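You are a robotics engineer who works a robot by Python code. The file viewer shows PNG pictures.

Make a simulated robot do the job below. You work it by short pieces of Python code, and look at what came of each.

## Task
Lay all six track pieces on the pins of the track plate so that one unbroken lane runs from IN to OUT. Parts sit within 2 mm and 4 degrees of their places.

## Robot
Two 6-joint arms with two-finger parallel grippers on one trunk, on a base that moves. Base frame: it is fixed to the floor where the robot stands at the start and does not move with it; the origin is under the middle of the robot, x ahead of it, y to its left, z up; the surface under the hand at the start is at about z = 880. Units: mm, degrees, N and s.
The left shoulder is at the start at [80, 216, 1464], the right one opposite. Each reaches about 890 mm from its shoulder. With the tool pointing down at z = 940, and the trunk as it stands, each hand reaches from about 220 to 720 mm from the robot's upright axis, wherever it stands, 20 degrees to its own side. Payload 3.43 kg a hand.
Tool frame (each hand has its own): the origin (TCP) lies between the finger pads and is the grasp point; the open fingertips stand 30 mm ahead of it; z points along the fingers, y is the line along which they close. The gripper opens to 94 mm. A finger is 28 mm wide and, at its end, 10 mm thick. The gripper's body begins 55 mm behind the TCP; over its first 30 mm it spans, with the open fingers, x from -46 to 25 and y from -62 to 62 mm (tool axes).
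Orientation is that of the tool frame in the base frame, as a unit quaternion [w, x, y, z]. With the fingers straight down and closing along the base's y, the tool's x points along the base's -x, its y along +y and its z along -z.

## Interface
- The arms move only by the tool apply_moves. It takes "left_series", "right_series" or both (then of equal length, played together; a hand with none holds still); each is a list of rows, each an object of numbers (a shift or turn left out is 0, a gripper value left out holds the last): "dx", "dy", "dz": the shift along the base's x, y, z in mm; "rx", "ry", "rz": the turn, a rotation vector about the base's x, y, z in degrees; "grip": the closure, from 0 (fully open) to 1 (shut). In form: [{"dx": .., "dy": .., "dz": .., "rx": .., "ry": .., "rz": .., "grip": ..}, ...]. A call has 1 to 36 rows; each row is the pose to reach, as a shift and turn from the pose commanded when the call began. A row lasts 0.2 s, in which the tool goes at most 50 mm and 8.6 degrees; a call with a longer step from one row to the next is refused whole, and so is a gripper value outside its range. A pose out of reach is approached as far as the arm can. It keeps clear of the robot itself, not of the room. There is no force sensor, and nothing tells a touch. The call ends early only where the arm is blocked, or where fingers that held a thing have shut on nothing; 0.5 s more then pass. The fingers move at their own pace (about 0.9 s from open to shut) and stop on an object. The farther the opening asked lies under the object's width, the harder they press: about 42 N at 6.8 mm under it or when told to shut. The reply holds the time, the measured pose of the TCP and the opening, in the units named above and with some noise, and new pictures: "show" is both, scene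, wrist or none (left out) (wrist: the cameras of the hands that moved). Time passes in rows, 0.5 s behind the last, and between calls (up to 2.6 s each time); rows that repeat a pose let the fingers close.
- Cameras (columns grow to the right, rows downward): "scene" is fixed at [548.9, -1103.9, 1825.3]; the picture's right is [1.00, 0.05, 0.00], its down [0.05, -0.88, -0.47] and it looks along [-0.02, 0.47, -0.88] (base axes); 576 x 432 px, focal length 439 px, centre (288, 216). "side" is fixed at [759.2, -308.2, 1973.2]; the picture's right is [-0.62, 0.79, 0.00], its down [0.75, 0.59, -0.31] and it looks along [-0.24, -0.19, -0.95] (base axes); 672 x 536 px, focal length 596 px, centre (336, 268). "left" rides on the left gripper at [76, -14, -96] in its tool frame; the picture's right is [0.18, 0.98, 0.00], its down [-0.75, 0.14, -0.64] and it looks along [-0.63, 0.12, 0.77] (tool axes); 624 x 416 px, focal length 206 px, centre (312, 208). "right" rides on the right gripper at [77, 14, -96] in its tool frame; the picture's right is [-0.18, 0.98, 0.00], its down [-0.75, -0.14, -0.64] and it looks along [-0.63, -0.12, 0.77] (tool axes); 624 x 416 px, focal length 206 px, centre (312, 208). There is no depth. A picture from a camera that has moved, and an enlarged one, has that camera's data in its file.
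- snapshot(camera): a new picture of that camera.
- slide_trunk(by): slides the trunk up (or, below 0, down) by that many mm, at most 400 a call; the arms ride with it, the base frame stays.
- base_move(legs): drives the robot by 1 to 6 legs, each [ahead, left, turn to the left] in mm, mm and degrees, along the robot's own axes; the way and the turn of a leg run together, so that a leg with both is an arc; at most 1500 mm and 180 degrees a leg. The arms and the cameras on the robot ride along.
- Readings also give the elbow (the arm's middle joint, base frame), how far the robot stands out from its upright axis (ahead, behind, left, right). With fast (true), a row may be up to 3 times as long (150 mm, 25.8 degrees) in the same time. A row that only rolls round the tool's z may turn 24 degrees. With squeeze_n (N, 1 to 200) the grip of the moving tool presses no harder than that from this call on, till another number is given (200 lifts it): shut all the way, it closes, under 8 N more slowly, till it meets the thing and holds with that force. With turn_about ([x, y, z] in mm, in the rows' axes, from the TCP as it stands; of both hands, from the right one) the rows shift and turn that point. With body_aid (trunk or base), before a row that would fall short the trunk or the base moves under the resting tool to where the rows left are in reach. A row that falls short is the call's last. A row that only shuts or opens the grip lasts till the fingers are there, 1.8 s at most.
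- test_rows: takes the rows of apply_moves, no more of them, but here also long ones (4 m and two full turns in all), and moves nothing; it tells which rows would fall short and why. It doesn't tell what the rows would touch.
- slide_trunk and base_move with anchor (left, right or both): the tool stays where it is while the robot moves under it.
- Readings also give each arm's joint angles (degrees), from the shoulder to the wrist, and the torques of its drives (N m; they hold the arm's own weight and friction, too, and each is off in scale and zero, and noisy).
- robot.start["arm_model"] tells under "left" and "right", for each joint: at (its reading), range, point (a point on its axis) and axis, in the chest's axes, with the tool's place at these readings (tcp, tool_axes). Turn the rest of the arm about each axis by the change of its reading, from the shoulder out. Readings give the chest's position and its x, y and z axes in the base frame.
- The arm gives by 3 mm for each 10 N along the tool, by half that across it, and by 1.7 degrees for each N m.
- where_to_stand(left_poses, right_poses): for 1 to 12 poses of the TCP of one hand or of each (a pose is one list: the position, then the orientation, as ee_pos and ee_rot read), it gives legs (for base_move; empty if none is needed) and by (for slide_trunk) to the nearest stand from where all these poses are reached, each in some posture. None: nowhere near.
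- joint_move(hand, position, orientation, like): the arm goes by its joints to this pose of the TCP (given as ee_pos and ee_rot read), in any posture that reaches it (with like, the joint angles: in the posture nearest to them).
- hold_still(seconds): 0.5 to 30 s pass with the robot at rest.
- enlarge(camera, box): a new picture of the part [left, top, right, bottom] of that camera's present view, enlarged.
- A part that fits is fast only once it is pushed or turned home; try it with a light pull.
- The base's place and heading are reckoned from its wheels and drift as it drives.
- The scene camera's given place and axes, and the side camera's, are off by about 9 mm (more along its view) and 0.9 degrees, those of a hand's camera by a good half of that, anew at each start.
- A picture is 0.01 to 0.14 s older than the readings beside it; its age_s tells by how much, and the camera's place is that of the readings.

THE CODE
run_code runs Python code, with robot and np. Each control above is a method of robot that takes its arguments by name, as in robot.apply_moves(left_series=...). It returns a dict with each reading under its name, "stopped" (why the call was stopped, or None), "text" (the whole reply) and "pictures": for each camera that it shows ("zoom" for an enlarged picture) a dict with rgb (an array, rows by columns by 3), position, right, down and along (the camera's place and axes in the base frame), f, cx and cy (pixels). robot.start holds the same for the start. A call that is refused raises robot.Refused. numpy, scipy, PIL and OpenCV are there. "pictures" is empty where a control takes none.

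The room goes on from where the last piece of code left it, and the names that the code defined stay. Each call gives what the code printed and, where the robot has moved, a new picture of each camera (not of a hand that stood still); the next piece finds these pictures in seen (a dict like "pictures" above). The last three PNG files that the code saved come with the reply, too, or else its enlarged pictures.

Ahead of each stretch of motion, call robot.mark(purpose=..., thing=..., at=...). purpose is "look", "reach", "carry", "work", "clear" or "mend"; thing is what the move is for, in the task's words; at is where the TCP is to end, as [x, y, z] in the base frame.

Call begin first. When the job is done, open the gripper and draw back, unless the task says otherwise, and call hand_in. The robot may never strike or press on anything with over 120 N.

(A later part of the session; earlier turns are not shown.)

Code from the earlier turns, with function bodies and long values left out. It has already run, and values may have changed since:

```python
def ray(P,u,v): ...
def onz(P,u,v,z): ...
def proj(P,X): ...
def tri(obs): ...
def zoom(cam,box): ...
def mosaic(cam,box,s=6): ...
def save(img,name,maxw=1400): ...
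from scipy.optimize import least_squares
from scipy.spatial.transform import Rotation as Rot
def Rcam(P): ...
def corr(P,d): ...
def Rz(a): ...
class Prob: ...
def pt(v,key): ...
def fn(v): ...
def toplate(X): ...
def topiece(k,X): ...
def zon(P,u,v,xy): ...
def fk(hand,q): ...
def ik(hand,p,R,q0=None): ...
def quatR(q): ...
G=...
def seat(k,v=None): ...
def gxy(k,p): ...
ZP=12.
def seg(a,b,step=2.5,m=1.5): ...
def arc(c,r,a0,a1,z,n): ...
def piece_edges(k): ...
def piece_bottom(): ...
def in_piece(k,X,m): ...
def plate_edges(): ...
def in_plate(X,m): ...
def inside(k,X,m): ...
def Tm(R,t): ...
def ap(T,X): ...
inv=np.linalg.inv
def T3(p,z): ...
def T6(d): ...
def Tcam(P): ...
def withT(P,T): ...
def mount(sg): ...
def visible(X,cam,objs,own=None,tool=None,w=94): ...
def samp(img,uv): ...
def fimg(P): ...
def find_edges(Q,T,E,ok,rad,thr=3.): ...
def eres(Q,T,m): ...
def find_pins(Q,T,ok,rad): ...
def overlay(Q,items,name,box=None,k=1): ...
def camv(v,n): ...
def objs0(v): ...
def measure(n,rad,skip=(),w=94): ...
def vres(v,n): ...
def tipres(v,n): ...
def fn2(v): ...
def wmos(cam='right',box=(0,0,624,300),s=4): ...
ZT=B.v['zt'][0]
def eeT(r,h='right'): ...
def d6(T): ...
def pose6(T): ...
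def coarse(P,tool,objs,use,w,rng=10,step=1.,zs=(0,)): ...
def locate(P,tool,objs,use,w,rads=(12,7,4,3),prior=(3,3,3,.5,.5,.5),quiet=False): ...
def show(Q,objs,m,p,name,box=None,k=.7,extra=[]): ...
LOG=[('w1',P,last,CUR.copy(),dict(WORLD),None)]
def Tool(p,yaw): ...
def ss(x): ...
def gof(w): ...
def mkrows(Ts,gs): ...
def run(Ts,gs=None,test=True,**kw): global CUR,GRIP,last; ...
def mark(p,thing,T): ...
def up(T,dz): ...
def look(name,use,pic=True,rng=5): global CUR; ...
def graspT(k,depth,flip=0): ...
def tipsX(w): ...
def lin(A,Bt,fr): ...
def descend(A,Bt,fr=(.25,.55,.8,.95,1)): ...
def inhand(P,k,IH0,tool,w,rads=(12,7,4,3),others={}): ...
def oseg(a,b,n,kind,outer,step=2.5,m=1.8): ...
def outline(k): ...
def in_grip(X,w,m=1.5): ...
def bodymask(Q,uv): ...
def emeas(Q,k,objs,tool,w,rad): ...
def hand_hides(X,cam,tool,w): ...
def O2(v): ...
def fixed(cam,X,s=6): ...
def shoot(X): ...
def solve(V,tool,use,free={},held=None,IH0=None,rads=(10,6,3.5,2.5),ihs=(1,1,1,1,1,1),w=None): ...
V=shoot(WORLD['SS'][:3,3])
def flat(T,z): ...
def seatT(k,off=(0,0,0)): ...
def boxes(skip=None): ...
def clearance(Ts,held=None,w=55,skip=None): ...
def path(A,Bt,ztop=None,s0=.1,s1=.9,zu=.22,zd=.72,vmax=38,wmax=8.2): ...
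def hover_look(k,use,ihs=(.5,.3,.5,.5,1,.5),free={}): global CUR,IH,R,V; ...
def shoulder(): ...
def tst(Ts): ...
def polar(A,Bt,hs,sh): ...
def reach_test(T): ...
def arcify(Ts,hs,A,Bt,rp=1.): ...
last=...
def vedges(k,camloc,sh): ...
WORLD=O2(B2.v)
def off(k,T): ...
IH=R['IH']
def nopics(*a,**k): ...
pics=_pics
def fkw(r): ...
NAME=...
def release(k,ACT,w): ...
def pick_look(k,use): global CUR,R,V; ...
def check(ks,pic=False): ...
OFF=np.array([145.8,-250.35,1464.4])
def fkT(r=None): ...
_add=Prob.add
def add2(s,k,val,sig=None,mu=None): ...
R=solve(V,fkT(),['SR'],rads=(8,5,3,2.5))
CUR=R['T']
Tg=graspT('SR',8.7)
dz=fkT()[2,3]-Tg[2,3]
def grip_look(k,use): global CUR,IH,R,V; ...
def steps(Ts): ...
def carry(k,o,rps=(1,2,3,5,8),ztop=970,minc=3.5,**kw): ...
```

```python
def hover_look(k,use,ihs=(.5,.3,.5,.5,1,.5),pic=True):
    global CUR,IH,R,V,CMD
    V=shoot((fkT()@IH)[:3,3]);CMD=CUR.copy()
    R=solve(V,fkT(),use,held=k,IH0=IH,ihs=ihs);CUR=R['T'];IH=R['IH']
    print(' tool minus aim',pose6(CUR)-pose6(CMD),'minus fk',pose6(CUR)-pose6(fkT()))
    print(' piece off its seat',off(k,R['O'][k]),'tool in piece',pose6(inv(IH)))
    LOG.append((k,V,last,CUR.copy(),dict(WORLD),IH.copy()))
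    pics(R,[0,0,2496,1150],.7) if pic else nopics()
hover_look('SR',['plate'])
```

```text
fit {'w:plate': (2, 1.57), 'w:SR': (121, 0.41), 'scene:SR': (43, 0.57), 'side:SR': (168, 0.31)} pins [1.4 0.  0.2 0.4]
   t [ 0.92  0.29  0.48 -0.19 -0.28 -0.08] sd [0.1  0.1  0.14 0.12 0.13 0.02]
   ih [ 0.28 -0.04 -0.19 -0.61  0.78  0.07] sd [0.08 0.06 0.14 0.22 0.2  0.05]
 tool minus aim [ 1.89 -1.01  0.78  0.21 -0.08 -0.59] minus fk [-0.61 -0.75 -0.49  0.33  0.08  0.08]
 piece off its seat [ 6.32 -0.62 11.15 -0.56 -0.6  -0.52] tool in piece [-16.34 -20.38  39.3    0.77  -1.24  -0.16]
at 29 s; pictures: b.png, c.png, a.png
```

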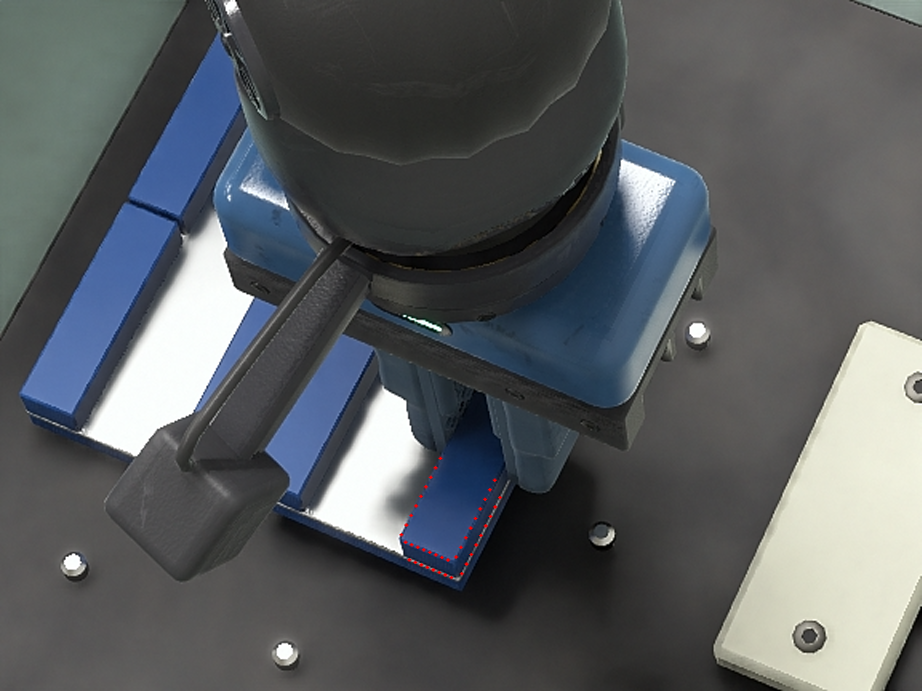

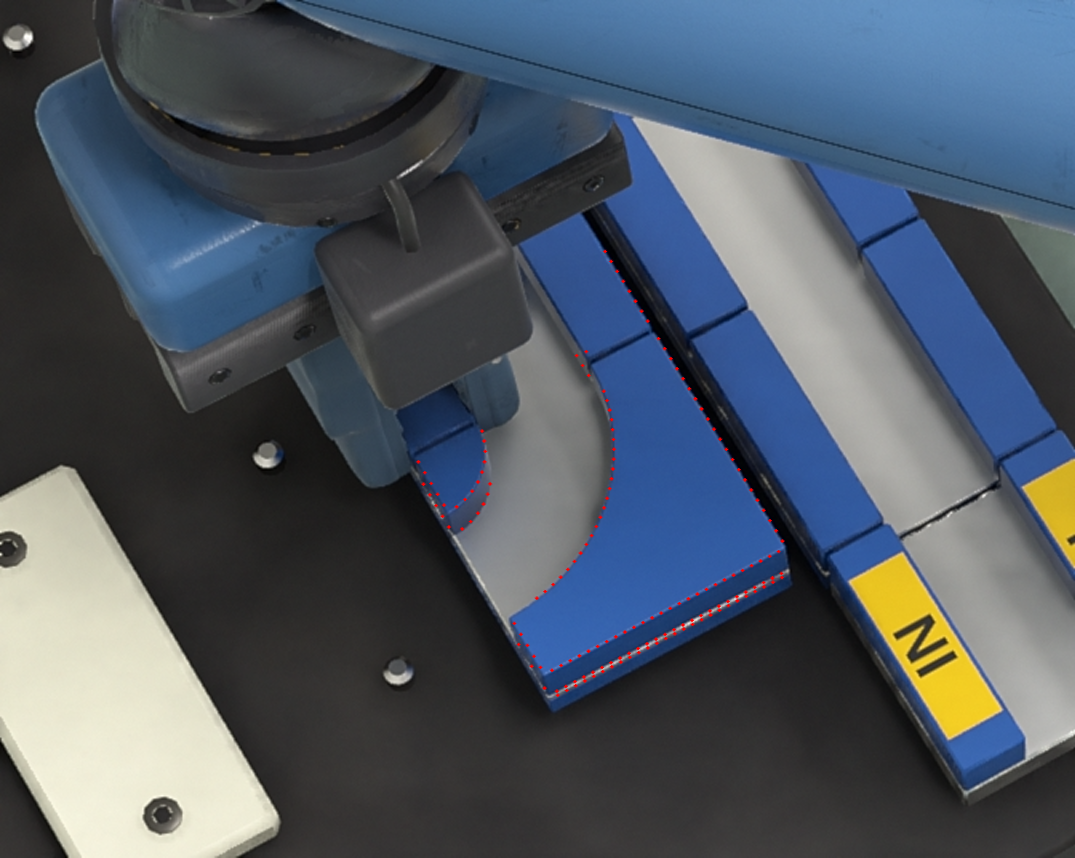

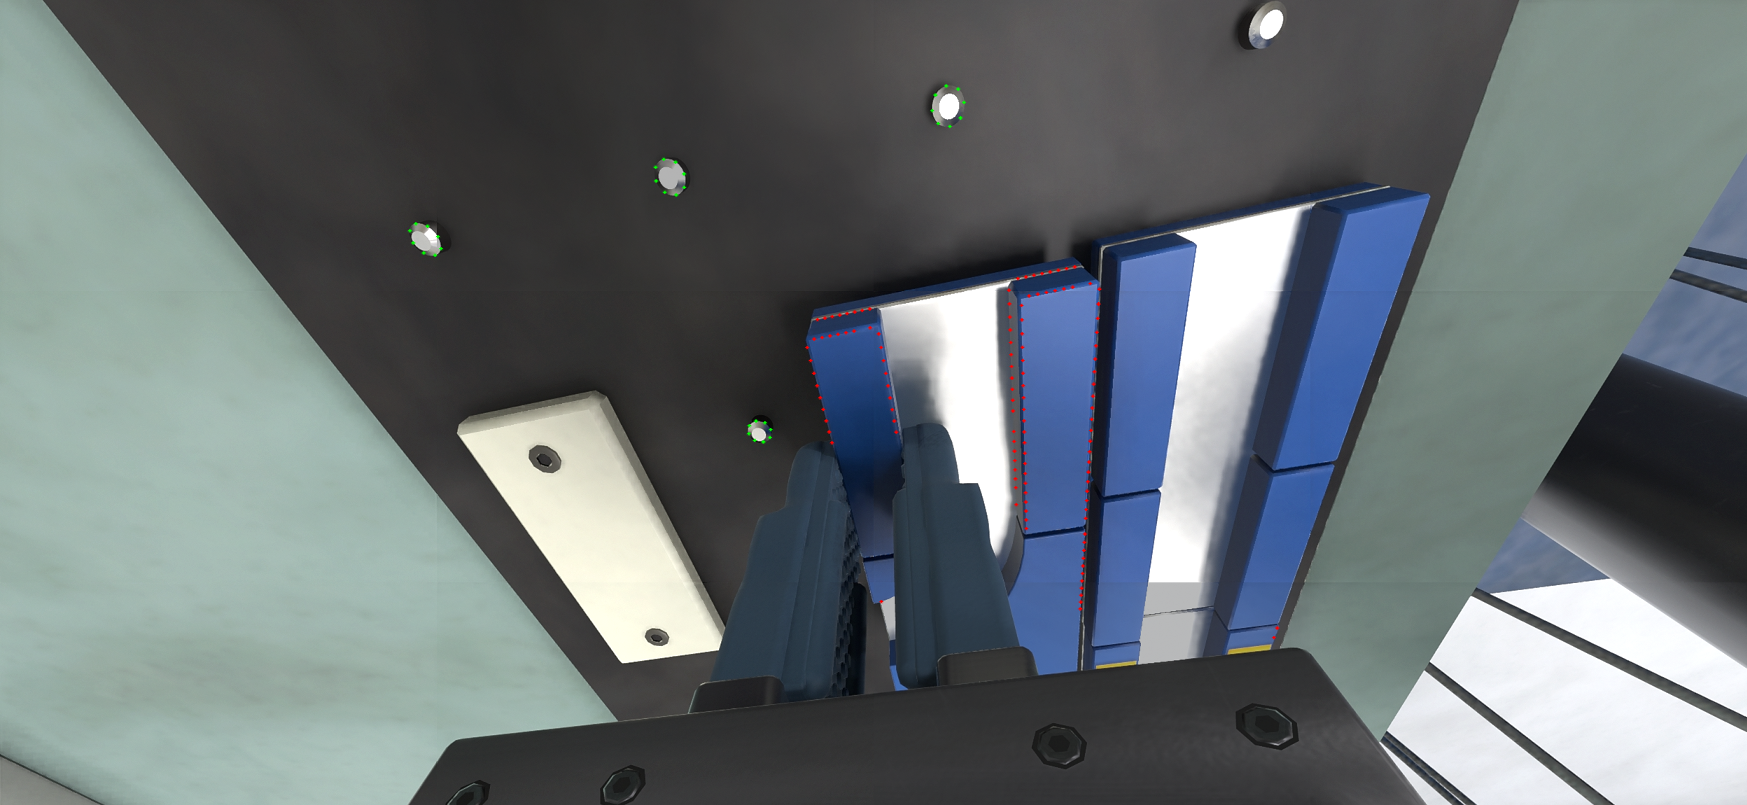

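```python
def align(k,z=7.5,o=(0,0)):
    T=seatT(k,(*o,z))@inv(IH);run(lin(CUR,T,(.35,.75,1)))
def setdown(k,push=1.5,o=(0,0)):
    T=seatT(k,(*o,6.3))@inv(IH)
    run([T]+[seatT(k,(*o,z))@inv(IH) for z in(5,3,1,-push/2,-push)])
align('SR');hover_look('SR',['plate'],ihs=(.2,.2,.2,.2,.3,.2),pic=False)
o=off('SR',R['O']['SR'])
if np.hypot(*o[:2])<1.6 and abs(o[5])<1.2:
    setdown('SR');hover_look('SR',['plate'],ihs=(.3,.2,.3,.3,.6,.3))
    R2=solve(V,CUR,['plate'],free={'SS':(1,1,1,1,1,1)},held='SR',IH0=IH,rads=(5,3));print(off('SS',R2['O']['SS']),off('SR',R2['O']['SR']))
```

```text
3 rows; stopped None t 29.7 aim [ 448.43 -742.2   938.24    1.43    0.27   68.87] ee [ 447.2  -739.9   938.3     0.85    0.58   68.49] w 14.0 
 q [77.9, -0.4, 0.0, 104.4, -0.1, -105.1, -130.4] tq [-0.4, 7.87, 0.53, 8.07, -0.15, 0.08, 0.06] trunk [-796.0, 44.0]
 fit {'w:plate': (1, 2.38), 'w:SR': (125, 0.56), 'scene:SR': (43, 0.65), 'side:SR': (168, 0.34)} pins [0.4 0.1 0.1 0.5 0.2]
   t [ 1.51 -0.32 -0.15 -0.03 -0.38 -0.03] sd [0.07 0.05 0.11 0.04 0.09 0.01]
   ih [ 0.49 -0.09 -0.15  0.13 -0.71 -0.05] sd [0.09 0.05 0.12 0.17 0.2  0.05]
 tool minus aim [-0.73 -0.19 -0.13 -0.22  0.03  0.05] minus fk [-0.24 -1.52  0.13  0.37 -0.11  0.02]
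 piece off its seat [-0.5  -0.11  7.14  0.49  0.08  0.  ] tool in piece [-16.32 -20.21  39.7    0.63  -0.52  -0.12]
6 rows; stopped None t 31.0 aim [ 448.27 -742.12  929.64    0.72    0.4    68.92] ee [ 446.5  -742.4   931.1     0.76    0.52   68.49] w 14.0 
 q [77.9, -0.4, 0.0, 103.3, 0.0, -103.9, -130.4] tq [-1.19, 7.67, 0.46, 7.23, -0.1, 0.11, 0.04] trunk [-796.0, 44.0]
 fit {'w:SR': (123, 0.31), 'scene:SR': (43, 0.73), 'side:SR': (167, 0.36)} pins [0.9 0.2 0.2 0.4 0.4]
   t [ 0.99  0.44  0.6  -0.06 -0.18 -0.01] sd [0.07 0.05 0.14 0.04 0.12 0.02]
   ih [-0.18  0.04  0.42  0.05  0.19 -0.07] sd [0.08 0.05 0.14 0.19 0.2  0.05]
 tool minus aim [-0.28 -0.29  1.62  0.27 -0.14  0.01] minus fk [-0.77 -0.75 -0.61  0.19 -0.01  0.01]
 piece off its seat [-0.18 -0.34  0.62  0.11  0.02 -0.06] tool in piece [-16.25 -20.24  39.25   0.58  -0.71  -0.04]
 fit {'w:SS': (230, 0.24), 'w:SR': (123, 0.28), 'scene:SS': (47, 0.48), 'scene:SR': (43, 0.73), 'side:SS': (141, 0.31), 'side:SR': (170, 0.35)} pins [0.9 0.3 0.1 0.4 0.3]
   t [ 0.01 -0.01 -0.02 -0.01 -0.02  0.  ] sd [0.05 0.05 0.09 0.04 0.07 0.01]
   ih [-0.01  0.01 -0.01  0.04  0.03  0.  ] sd [0.08 0.06 0.11 0.23 0.17 0.05]
   SS [ 0.29  0.05 -0.16  0.4   0.28  0.03] sd [0.07 0.09 0.19 0.12 0.13 0.06]
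[ 0.26  0.37  0.14  0.27 -0.4  -0.2 ] [-0.18 -0.35  0.64  0.09  0.07 -0.06]
at 31 s; pictures: scene, right, side, b.png, c.png, a.png
```

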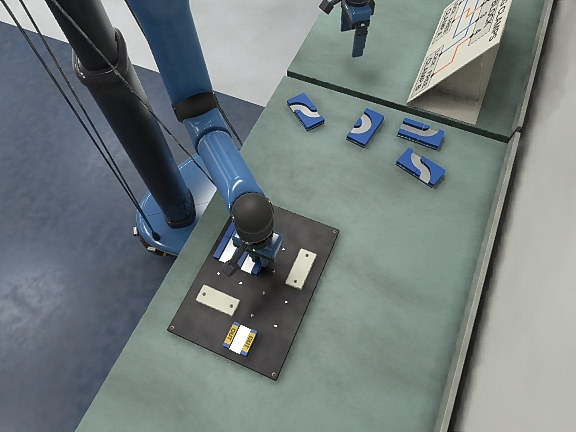

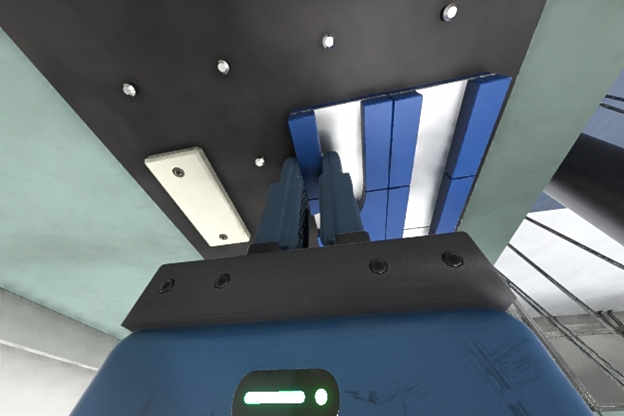

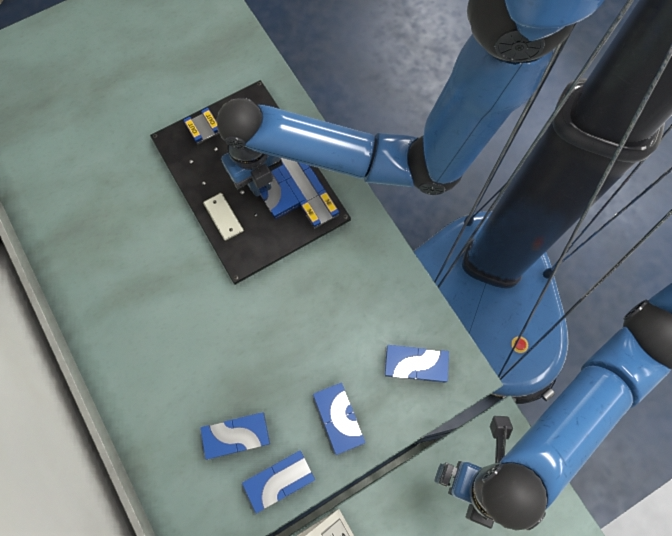

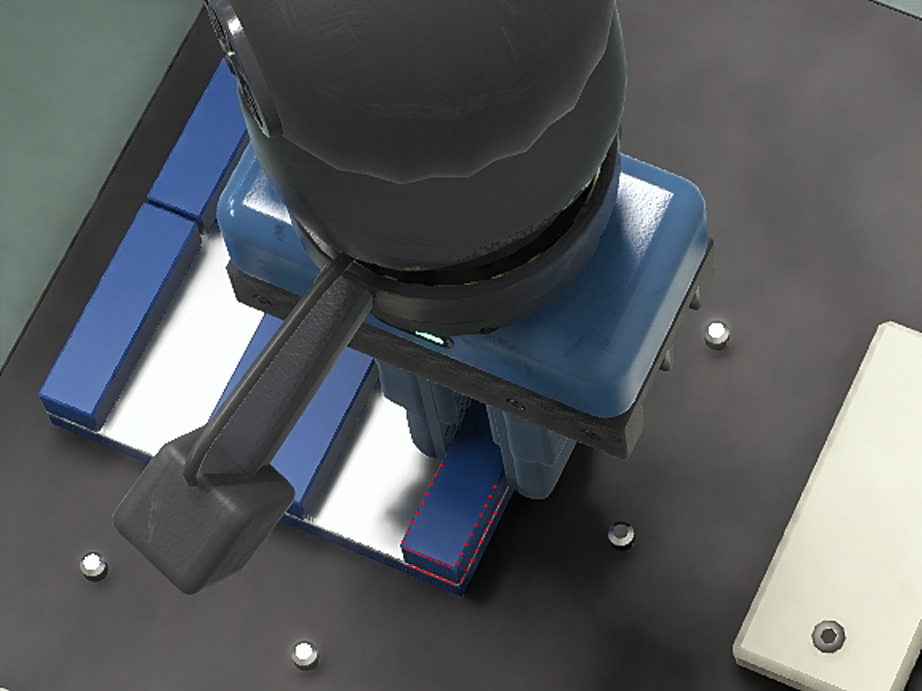

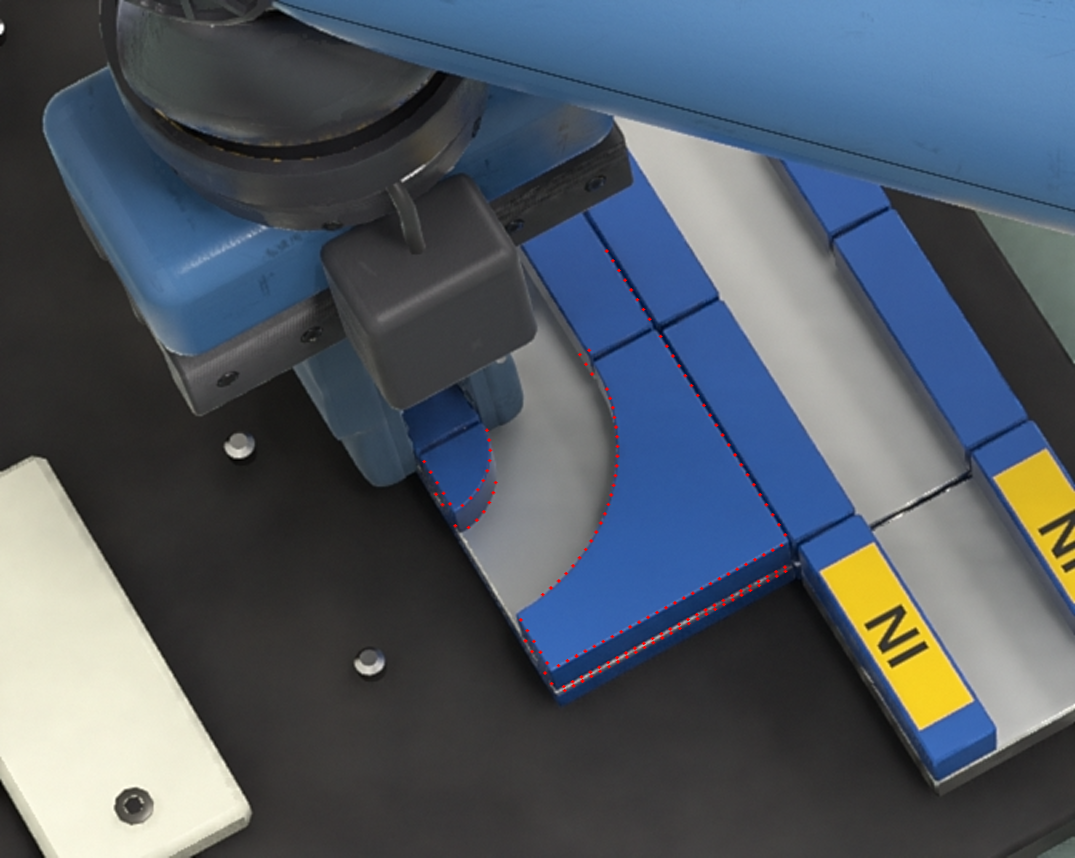

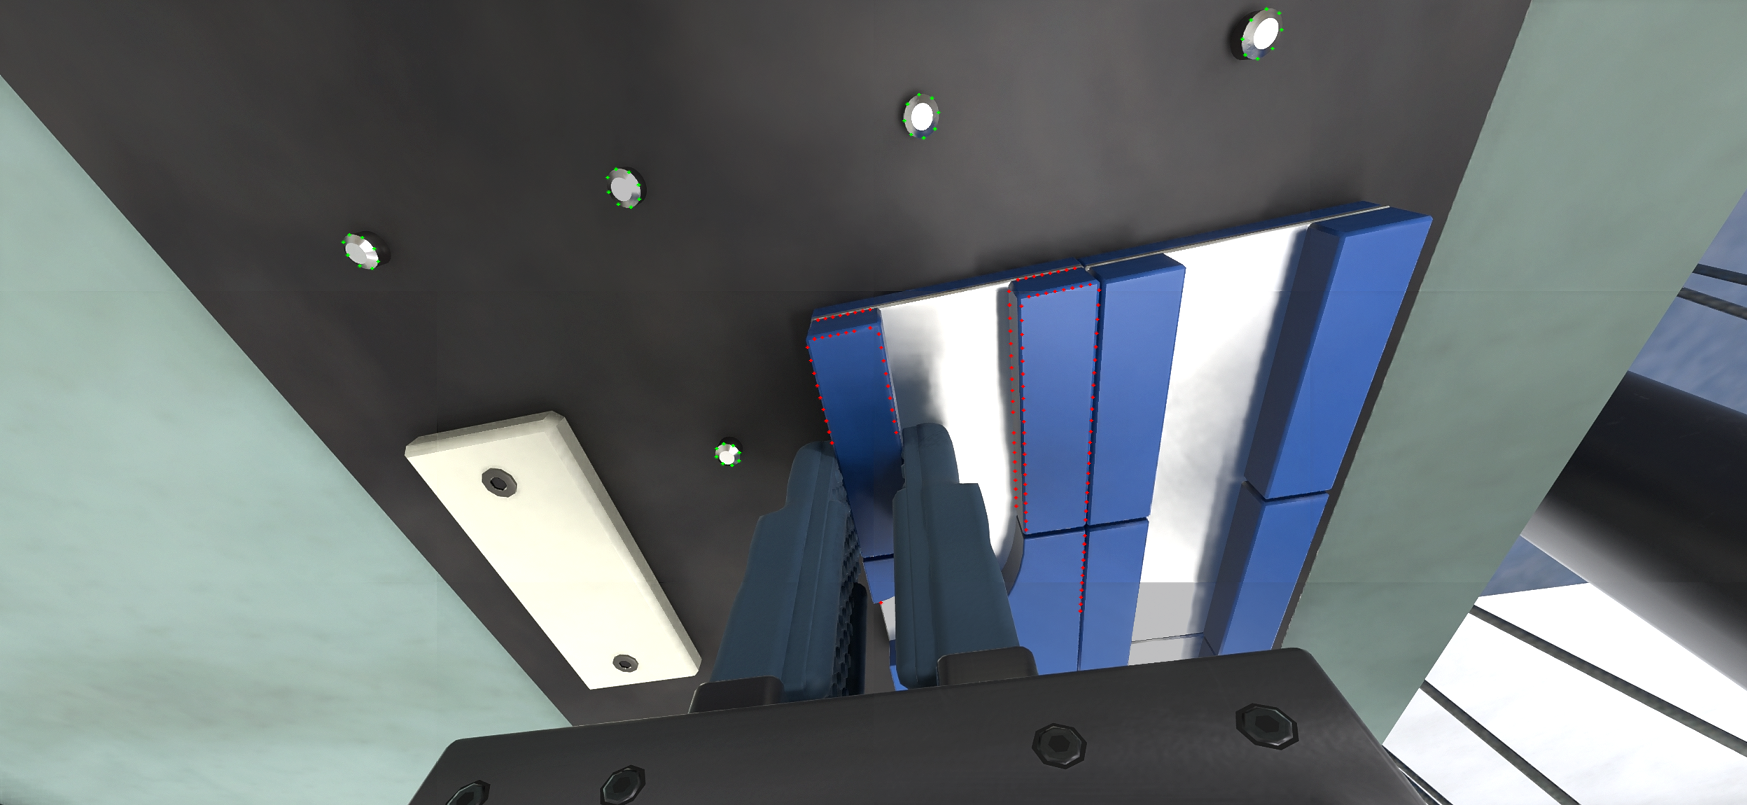

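```python
WORLD['SS']=flat(R2['O']['SS'],ZT+ZP+.3)
def next_pick(k,k2,depth,flip,w_rel,w_new,rps=(1,-2,-3,-5),ztop=966):
    global CUR,Tg
    WORLD[k]=flat(R['O'][k],ZT+ZP+.3)
    ACT=R['T'].copy();CUR=up(ACT,CMD[2,3]-ACT[2,3])
    Tg=graspT(k2,depth,flip);Th=up(Tg,depth+11)
    for rp in rps:
        Ts,hs=path(ACT,Th,ztop=ztop,s0=.12);Ts=arcify(Ts,hs,ACT,Th,rp)
        tr=tst([ACT]+Ts+[Tg,up(Tg,-3)])
        if tr.startswith('every'): break
    print(rp,tr,clearance(Ts,None,max(w_rel,w_new)),steps(Ts),[np.round(T[:3,3]-ACT[:3,3],1) for T in Ts[:3]])
    if tr.startswith('every') and steps(Ts)<49:
        release(k,ACT,w_rel)
        mark('reach',NAME[k2],Tg)
        run(Ts,[gof(w_rel+(w_new-w_rel)*ss((x-.15)/.6)) for x in hs])
G['U']=((0,18.9),(.5,2),180)
next_pick('SR','U',7.4,180,27,27)
```

```text
1 every row is in reach [(0.0, 'SR'), (0.4, 'SR'), (15.3, 'SR'), (25.8, 'SR'), (30.2, 'SR'), (34.2, 'blank'), (42.1, 'blank'), (43.3, 'plate'), (45.6, 'plate'), (67.5, 'plate'), (100.7, 'plate'), (72.3, 'LR'), (43.7, 'U'), (37.4, 'U'), (31.6, 'U'), (22.2, 'U'), (13.8, 'U'), (11.0, 'U')] 41.793273953682444 [array([0. , 0. , 6.3]), array([ 0.1,  0. , 21.7]), array([22.4,  7.5, 34.7])]
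2 rows; stopped None t 31.9 aim [ 447.99 -742.41  930.76    0.99    0.26   68.93] ee [ 446.7  -742.3   930.7     0.44    0.58   68.49] w 27.0 
 q [77.7, -0.7, 0.0, 103.5, -0.3, -103.4, -130.2] tq [-0.66, 7.85, 0.31, 7.83, -0.22, 0.08, 0.06] trunk [-796.0, 44.0]
18 rows; stopped None t 35.8 aim [ 716.59 -357.08  938.94   -0.      0.     59.77] ee [ 715.5  -356.7   939.1    -0.34    0.6    59.59] w 27.0 
 q [5.9, 13.9, 0.0, 86.7, -0.1, -101.2, -49.5] tq [0.23, 11.37, 0.53, 8.03, -0.14, 0.16, -0.04] trunk [-796.0, 44.0]
at 36 s; pictures: scene, right, side
```

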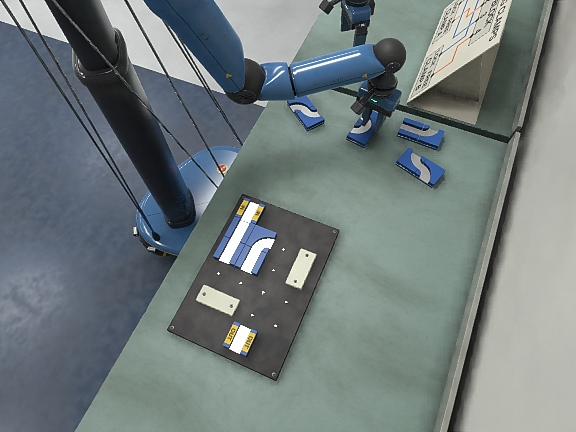

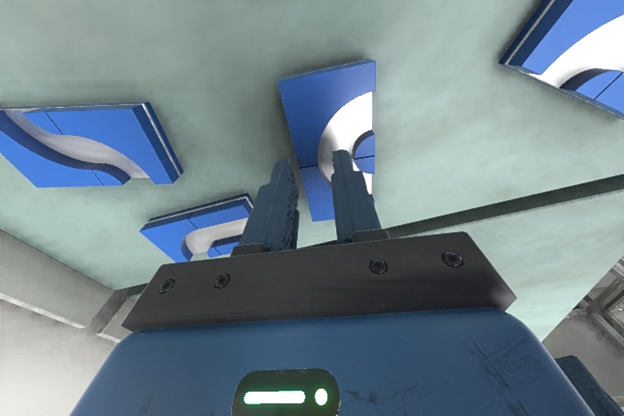

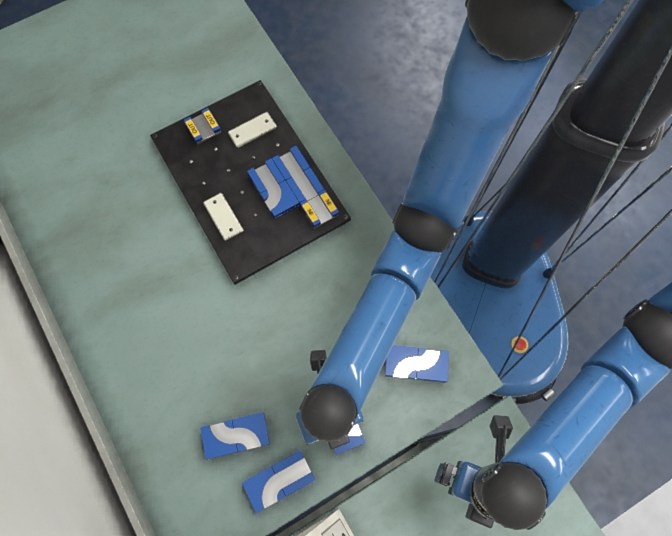

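```python
def pick_look(k,use):
    global CUR,R,V
    V=shoot(WORLD[k][:3,3]);w=last['right_gripper_width'];aim=CUR.copy()
    R=solve(V,fkT(),use,free={k:(.1,.1,.03,.03,.03,.05)});CUR=R['T'];WORLD[k]=flat(R['O'][k],ZT)
    print(' tool minus aim',pose6(CUR)-pose6(aim),'tool in piece',pose6(inv(WORLD[k])@CUR),'minus fk',pose6(CUR)-pose6(fkT()))
    LOG.append((k+'_hover',V,last,CUR.copy(),dict(WORLD),None))
    overlay(R['Q']['w'],[(ap(R['O'][kk],m[:,:3]),(255,0,0)) for (nn,kk),m in R['M'].items() if nn=='w']+[(ap(CUR,tipsX(w)),(255,255,0))],'a.png',[300,0,2200,1100],.7)
check(['SS','SR'])
pick_look('U',['U','SL','LR','RL'])
```

```text
SS off seat [ 0.36  0.33  0.41 -0.42 -0.64 -0.05] [(258, 0.16), (234, 0.39)]
SR off seat [ 0.09 -0.28  0.49 -0.02 -0.51  0.04] [(282, 0.35), (270, 0.34)]
 fit {'w:U': (138, 0.37), 'w:SL': (208, 0.19), 'w:LR': (272, 0.3), 'w:RL': (71, 0.69), 'scene:U': (183, 0.41), 'side:U': (33, 0.49)} pins []
   t [ 0.11  1.17  0.45 -0.1   0.03  0.11] sd [0.04 0.04 0.04 0.02 0.03 0.01]
   U [-0.14  0.11 -0.01 -0.   -0.    0.  ] sd [0.04 0.04 0.03 0.03 0.03 0.03]
 tool minus aim [-2.11  1.72 -0.51 -0.29  0.48  0.13] tool in piece [  -0.28   16.1    58.99   -0.27   -0.49 -179.88] minus fk [-1.07  0.49 -0.44  0.02  0.1  -0.11]
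at 36 s; pictures: a.png
```

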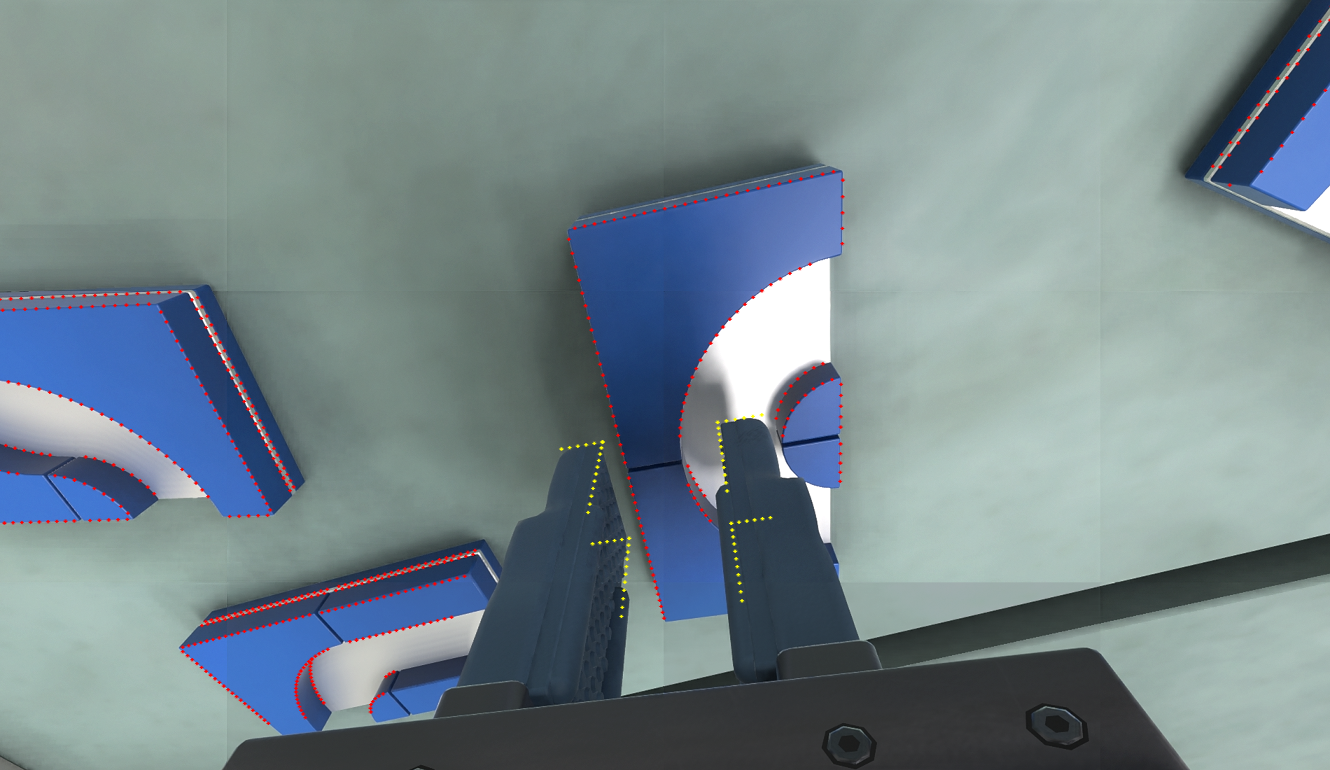

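```python
def grab(k,depth,flip,use):
    Tg=graspT(k,depth,flip);Ts=descend(CUR,Tg)
    run(Ts+[Tg],[None]*len(Ts)+[1.]);grip_look(k,use)
grab('U',7.4,180,['SL','LR','RL'])
```

```text
6 rows; stopped None t 37.7 aim [ 716.76 -357.01  920.54   -0.      0.     59.78] ee [ 717.1  -357.4   920.1    -0.11    0.2    59.59] w 16.8 
 q [6.0, 13.8, 0.0, 83.6, -0.1, -97.6, -49.6] tq [-0.32, 12.03, 0.8, 7.69, -0.2, 0.1, -0.01] trunk [-796.0, 44.0]
 fit {'w:SL': (197, 0.17), 'w:LR': (247, 0.19), 'w:RL': (59, 0.29), 'w:U': (131, 0.37), 'scene:U': (133, 0.33), 'side:U': (33, 0.53)} pins []
   t [ 0.27  0.78 -0.11 -0.07 -0.02 -0.02] sd [0.03 0.04 0.03 0.02 0.03 0.01]
   ih [ 0.17  0.36  0.2  -0.04 -0.24 -0.27] sd [0.05 0.07 0.12 0.24 0.15 0.05]
 tool minus aim [-0.33  0.85  0.38 -0.18  0.04  0.25] moved on table [ 0.43 -0.47  0.34 -0.11 -0.22 -0.25] tool in piece [  -0.92   18.57   41.19    0.17    0.04 -179.49]
at 38 s; pictures: scene, right, side, b.png, c.png, a.png
```

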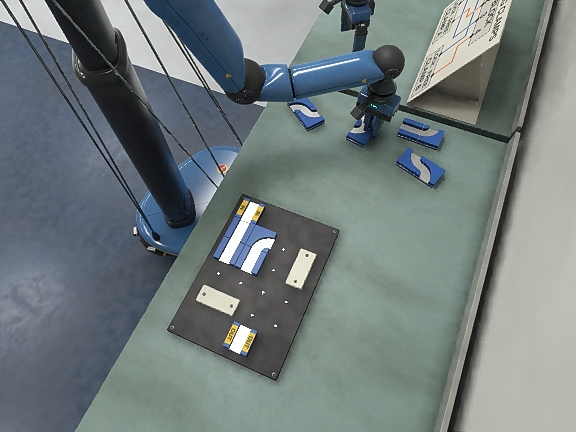

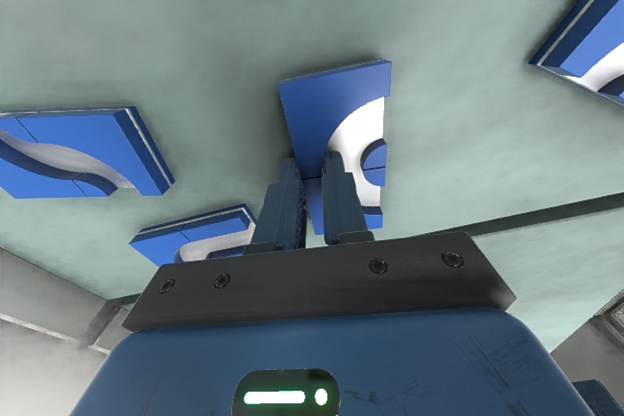

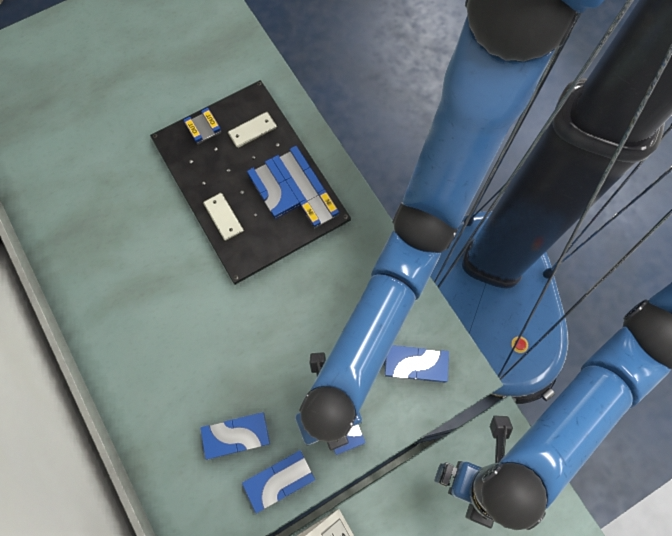

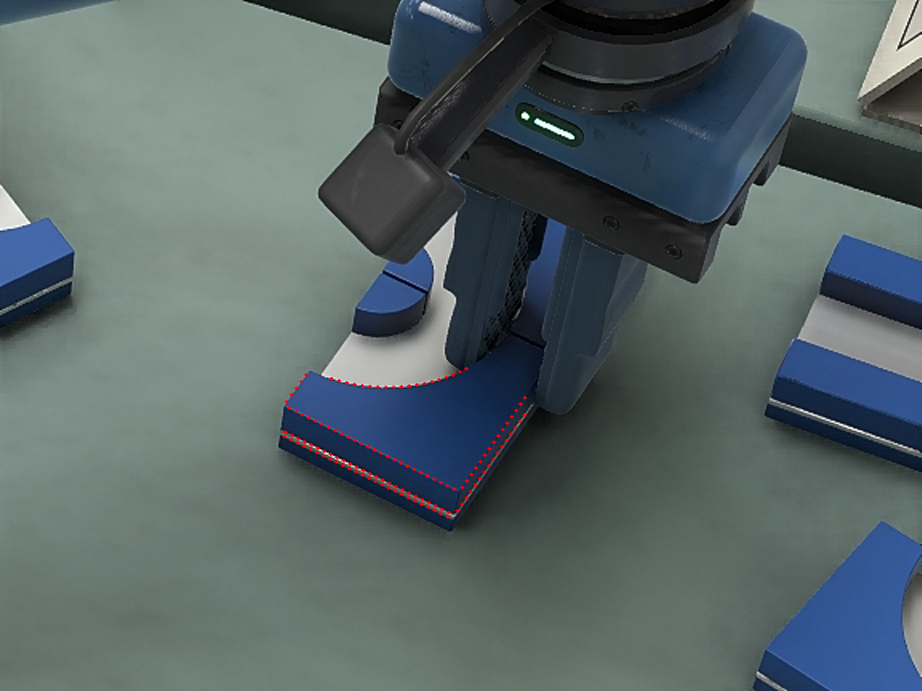

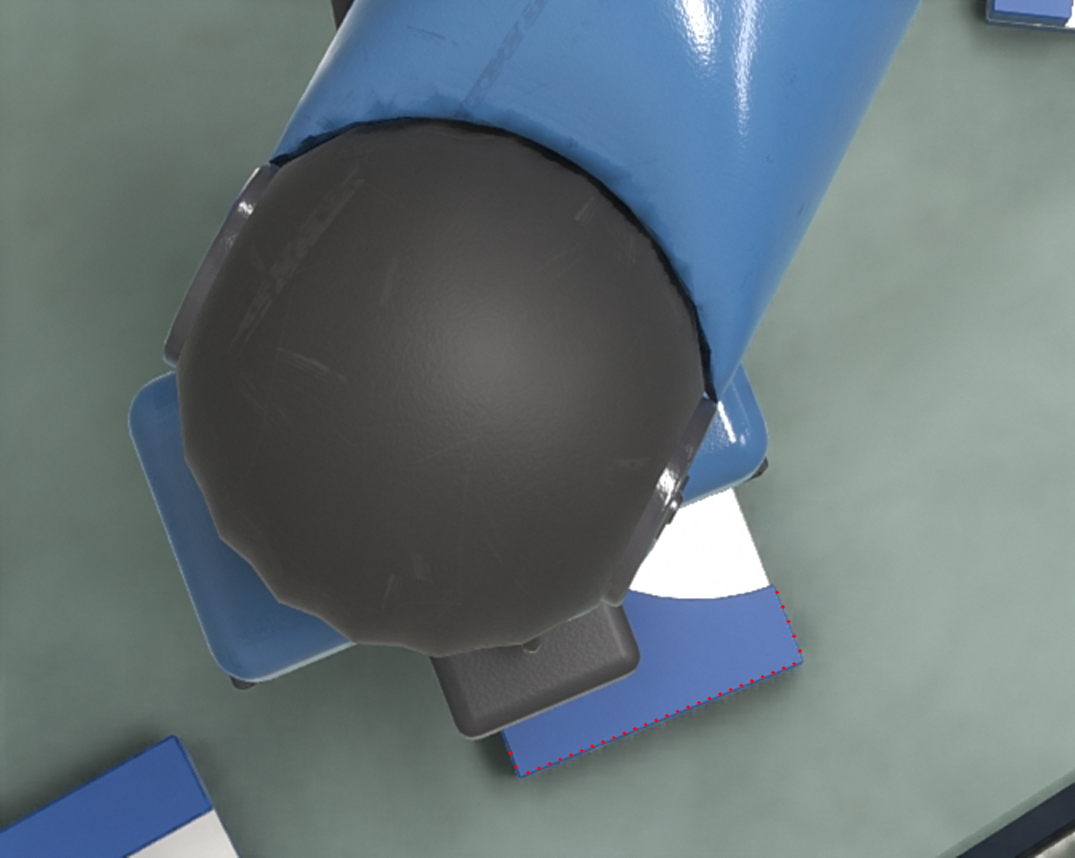

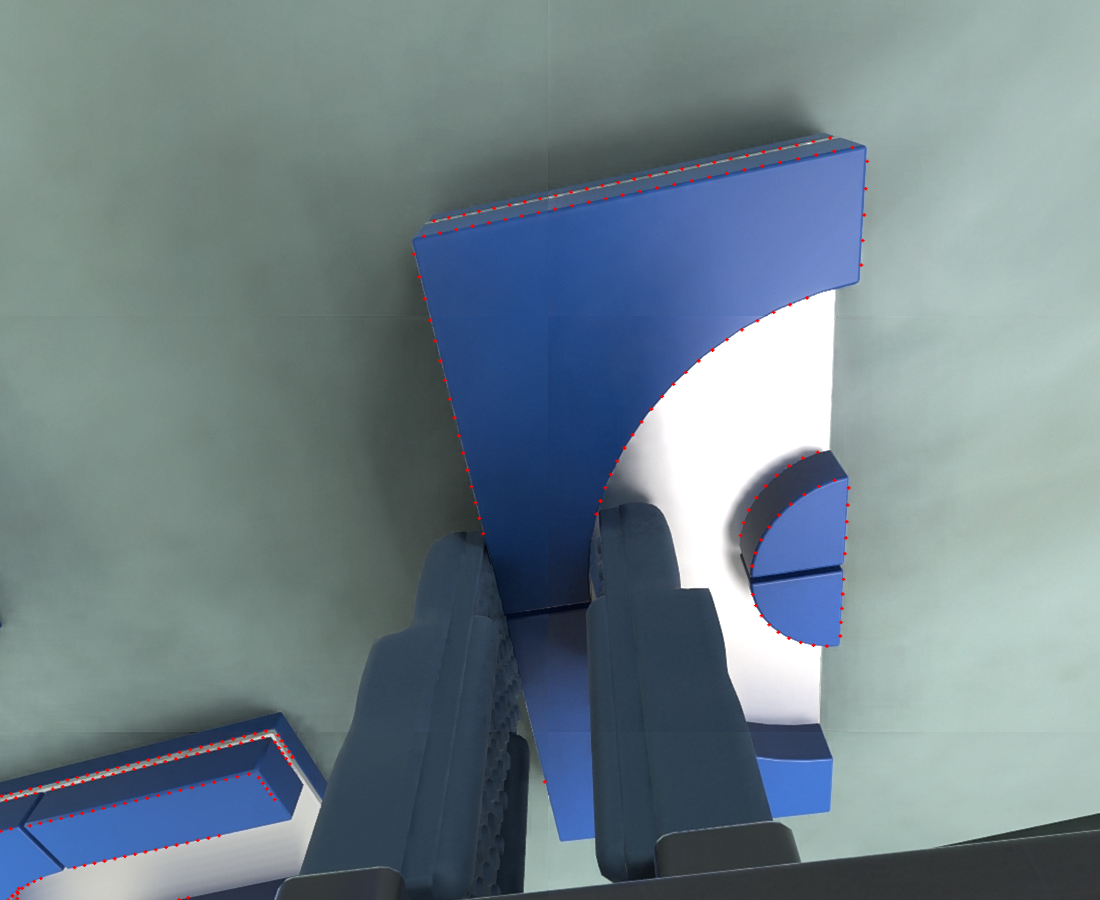

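```python
carry('U',(1.5,-4.5,12),s0=.08,s1=.88,zu=.2,zd=.76)
```

```text
1 every row is in reach [(45.7, 'SL'), (45.8, 'SL'), (47.6, 'SL'), (39.6, 'SL'), (43.4, 'SL'), (36.7, 'LR'), (41.7, 'LR'), (58.3, 'plate'), (37.2, 'plate'), (36.4, 'plate'), (30.8, 'blank'), (27.4, 'blank'), (26.8, 'SR'), (18.6, 'SR'), (18.6, 'SR'), (18.6, 'SR'), (18.6, 'SR'), (15.7, 'SR'), (6.9, 'SR'), (5.1, 'SR'), (4.5, 'blank')] 42.506890700917765 [927, 943, 964, 970, 970, 970, 970, 970, 970, 970, 970, 970, 970, 970, 970, 970, 970, 967, 956, 947, 945]
21 rows; stopped None t 42.3 aim [ 373.05 -810.49  944.62   -0.17    0.02  -20.45] ee [ 374.4  -810.8   944.5    -0.34    0.06  -21.09] w 16.8 
 q [92.5, 5.3, 0.0, 99.1, 0.0, -104.1, -55.4] tq [-0.71, 10.65, 0.51, 7.81, -0.19, 0.04, 0.11] trunk [-796.0, 44.0]
at 42 s; pictures: scene, right, side
```

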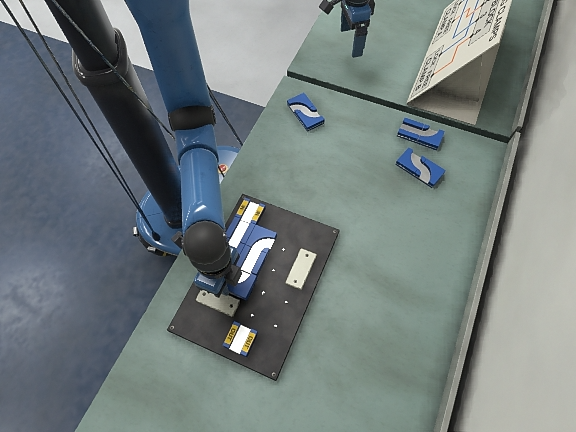

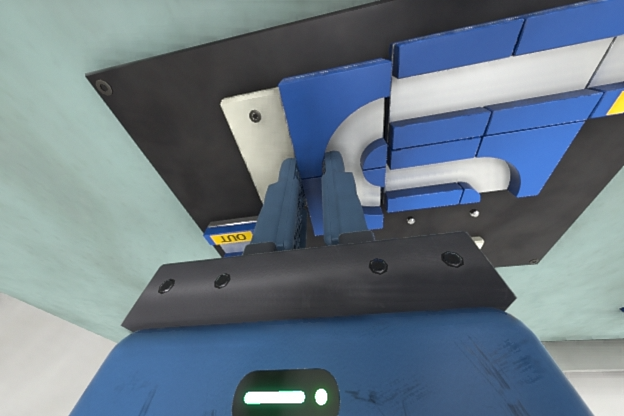

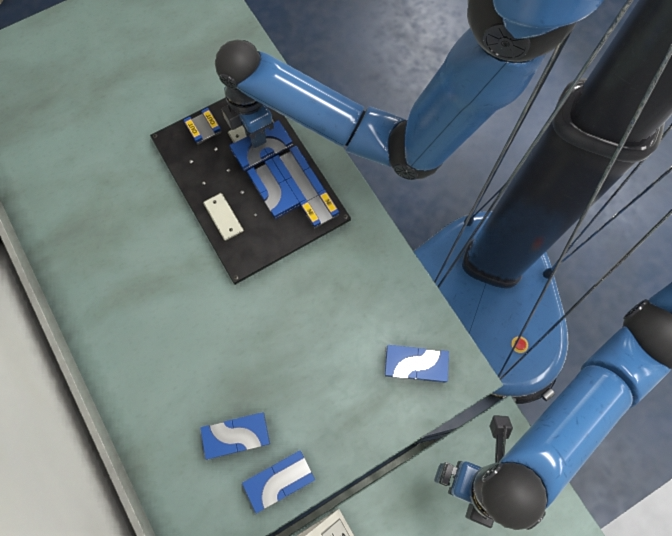

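```python
if np.linalg.norm((CUR@IH)[:2,3]-seatT('U')[:2,3])<20:
    hover_look('U',['plate','SS','SR'])
```

```text
fit {'w:plate': (14, 0.87), 'w:SS': (233, 0.88), 'w:SR': (201, 0.32), 'w:U': (131, 0.29), 'scene:U': (98, 0.45), 'side:U': (211, 0.36)} pins [0.7 0.5]
   t [ 0.32 -0.6  -0.01 -0.06  0.1  -0.04] sd [0.05 0.04 0.08 0.03 0.04 0.02]
   ih [-0.33 -0.14 -0.38 -0.15  0.21 -0.09] sd [0.04 0.05 0.08 0.17 0.1  0.04]
 tool minus aim [ 1.9  -1.79  0.75 -0.22  0.04 -0.19] minus fk [-0.51 -0.44  0.01  0.09  0.07  0.04]
 piece off its seat [ 4.34 -5.51 12.29 -0.06 -0.25 -0.28] tool in piece [  -0.77   18.6    41.62    0.32   -0.16 -179.4 ]
at 42 s; pictures: b.png, c.png, a.png
```

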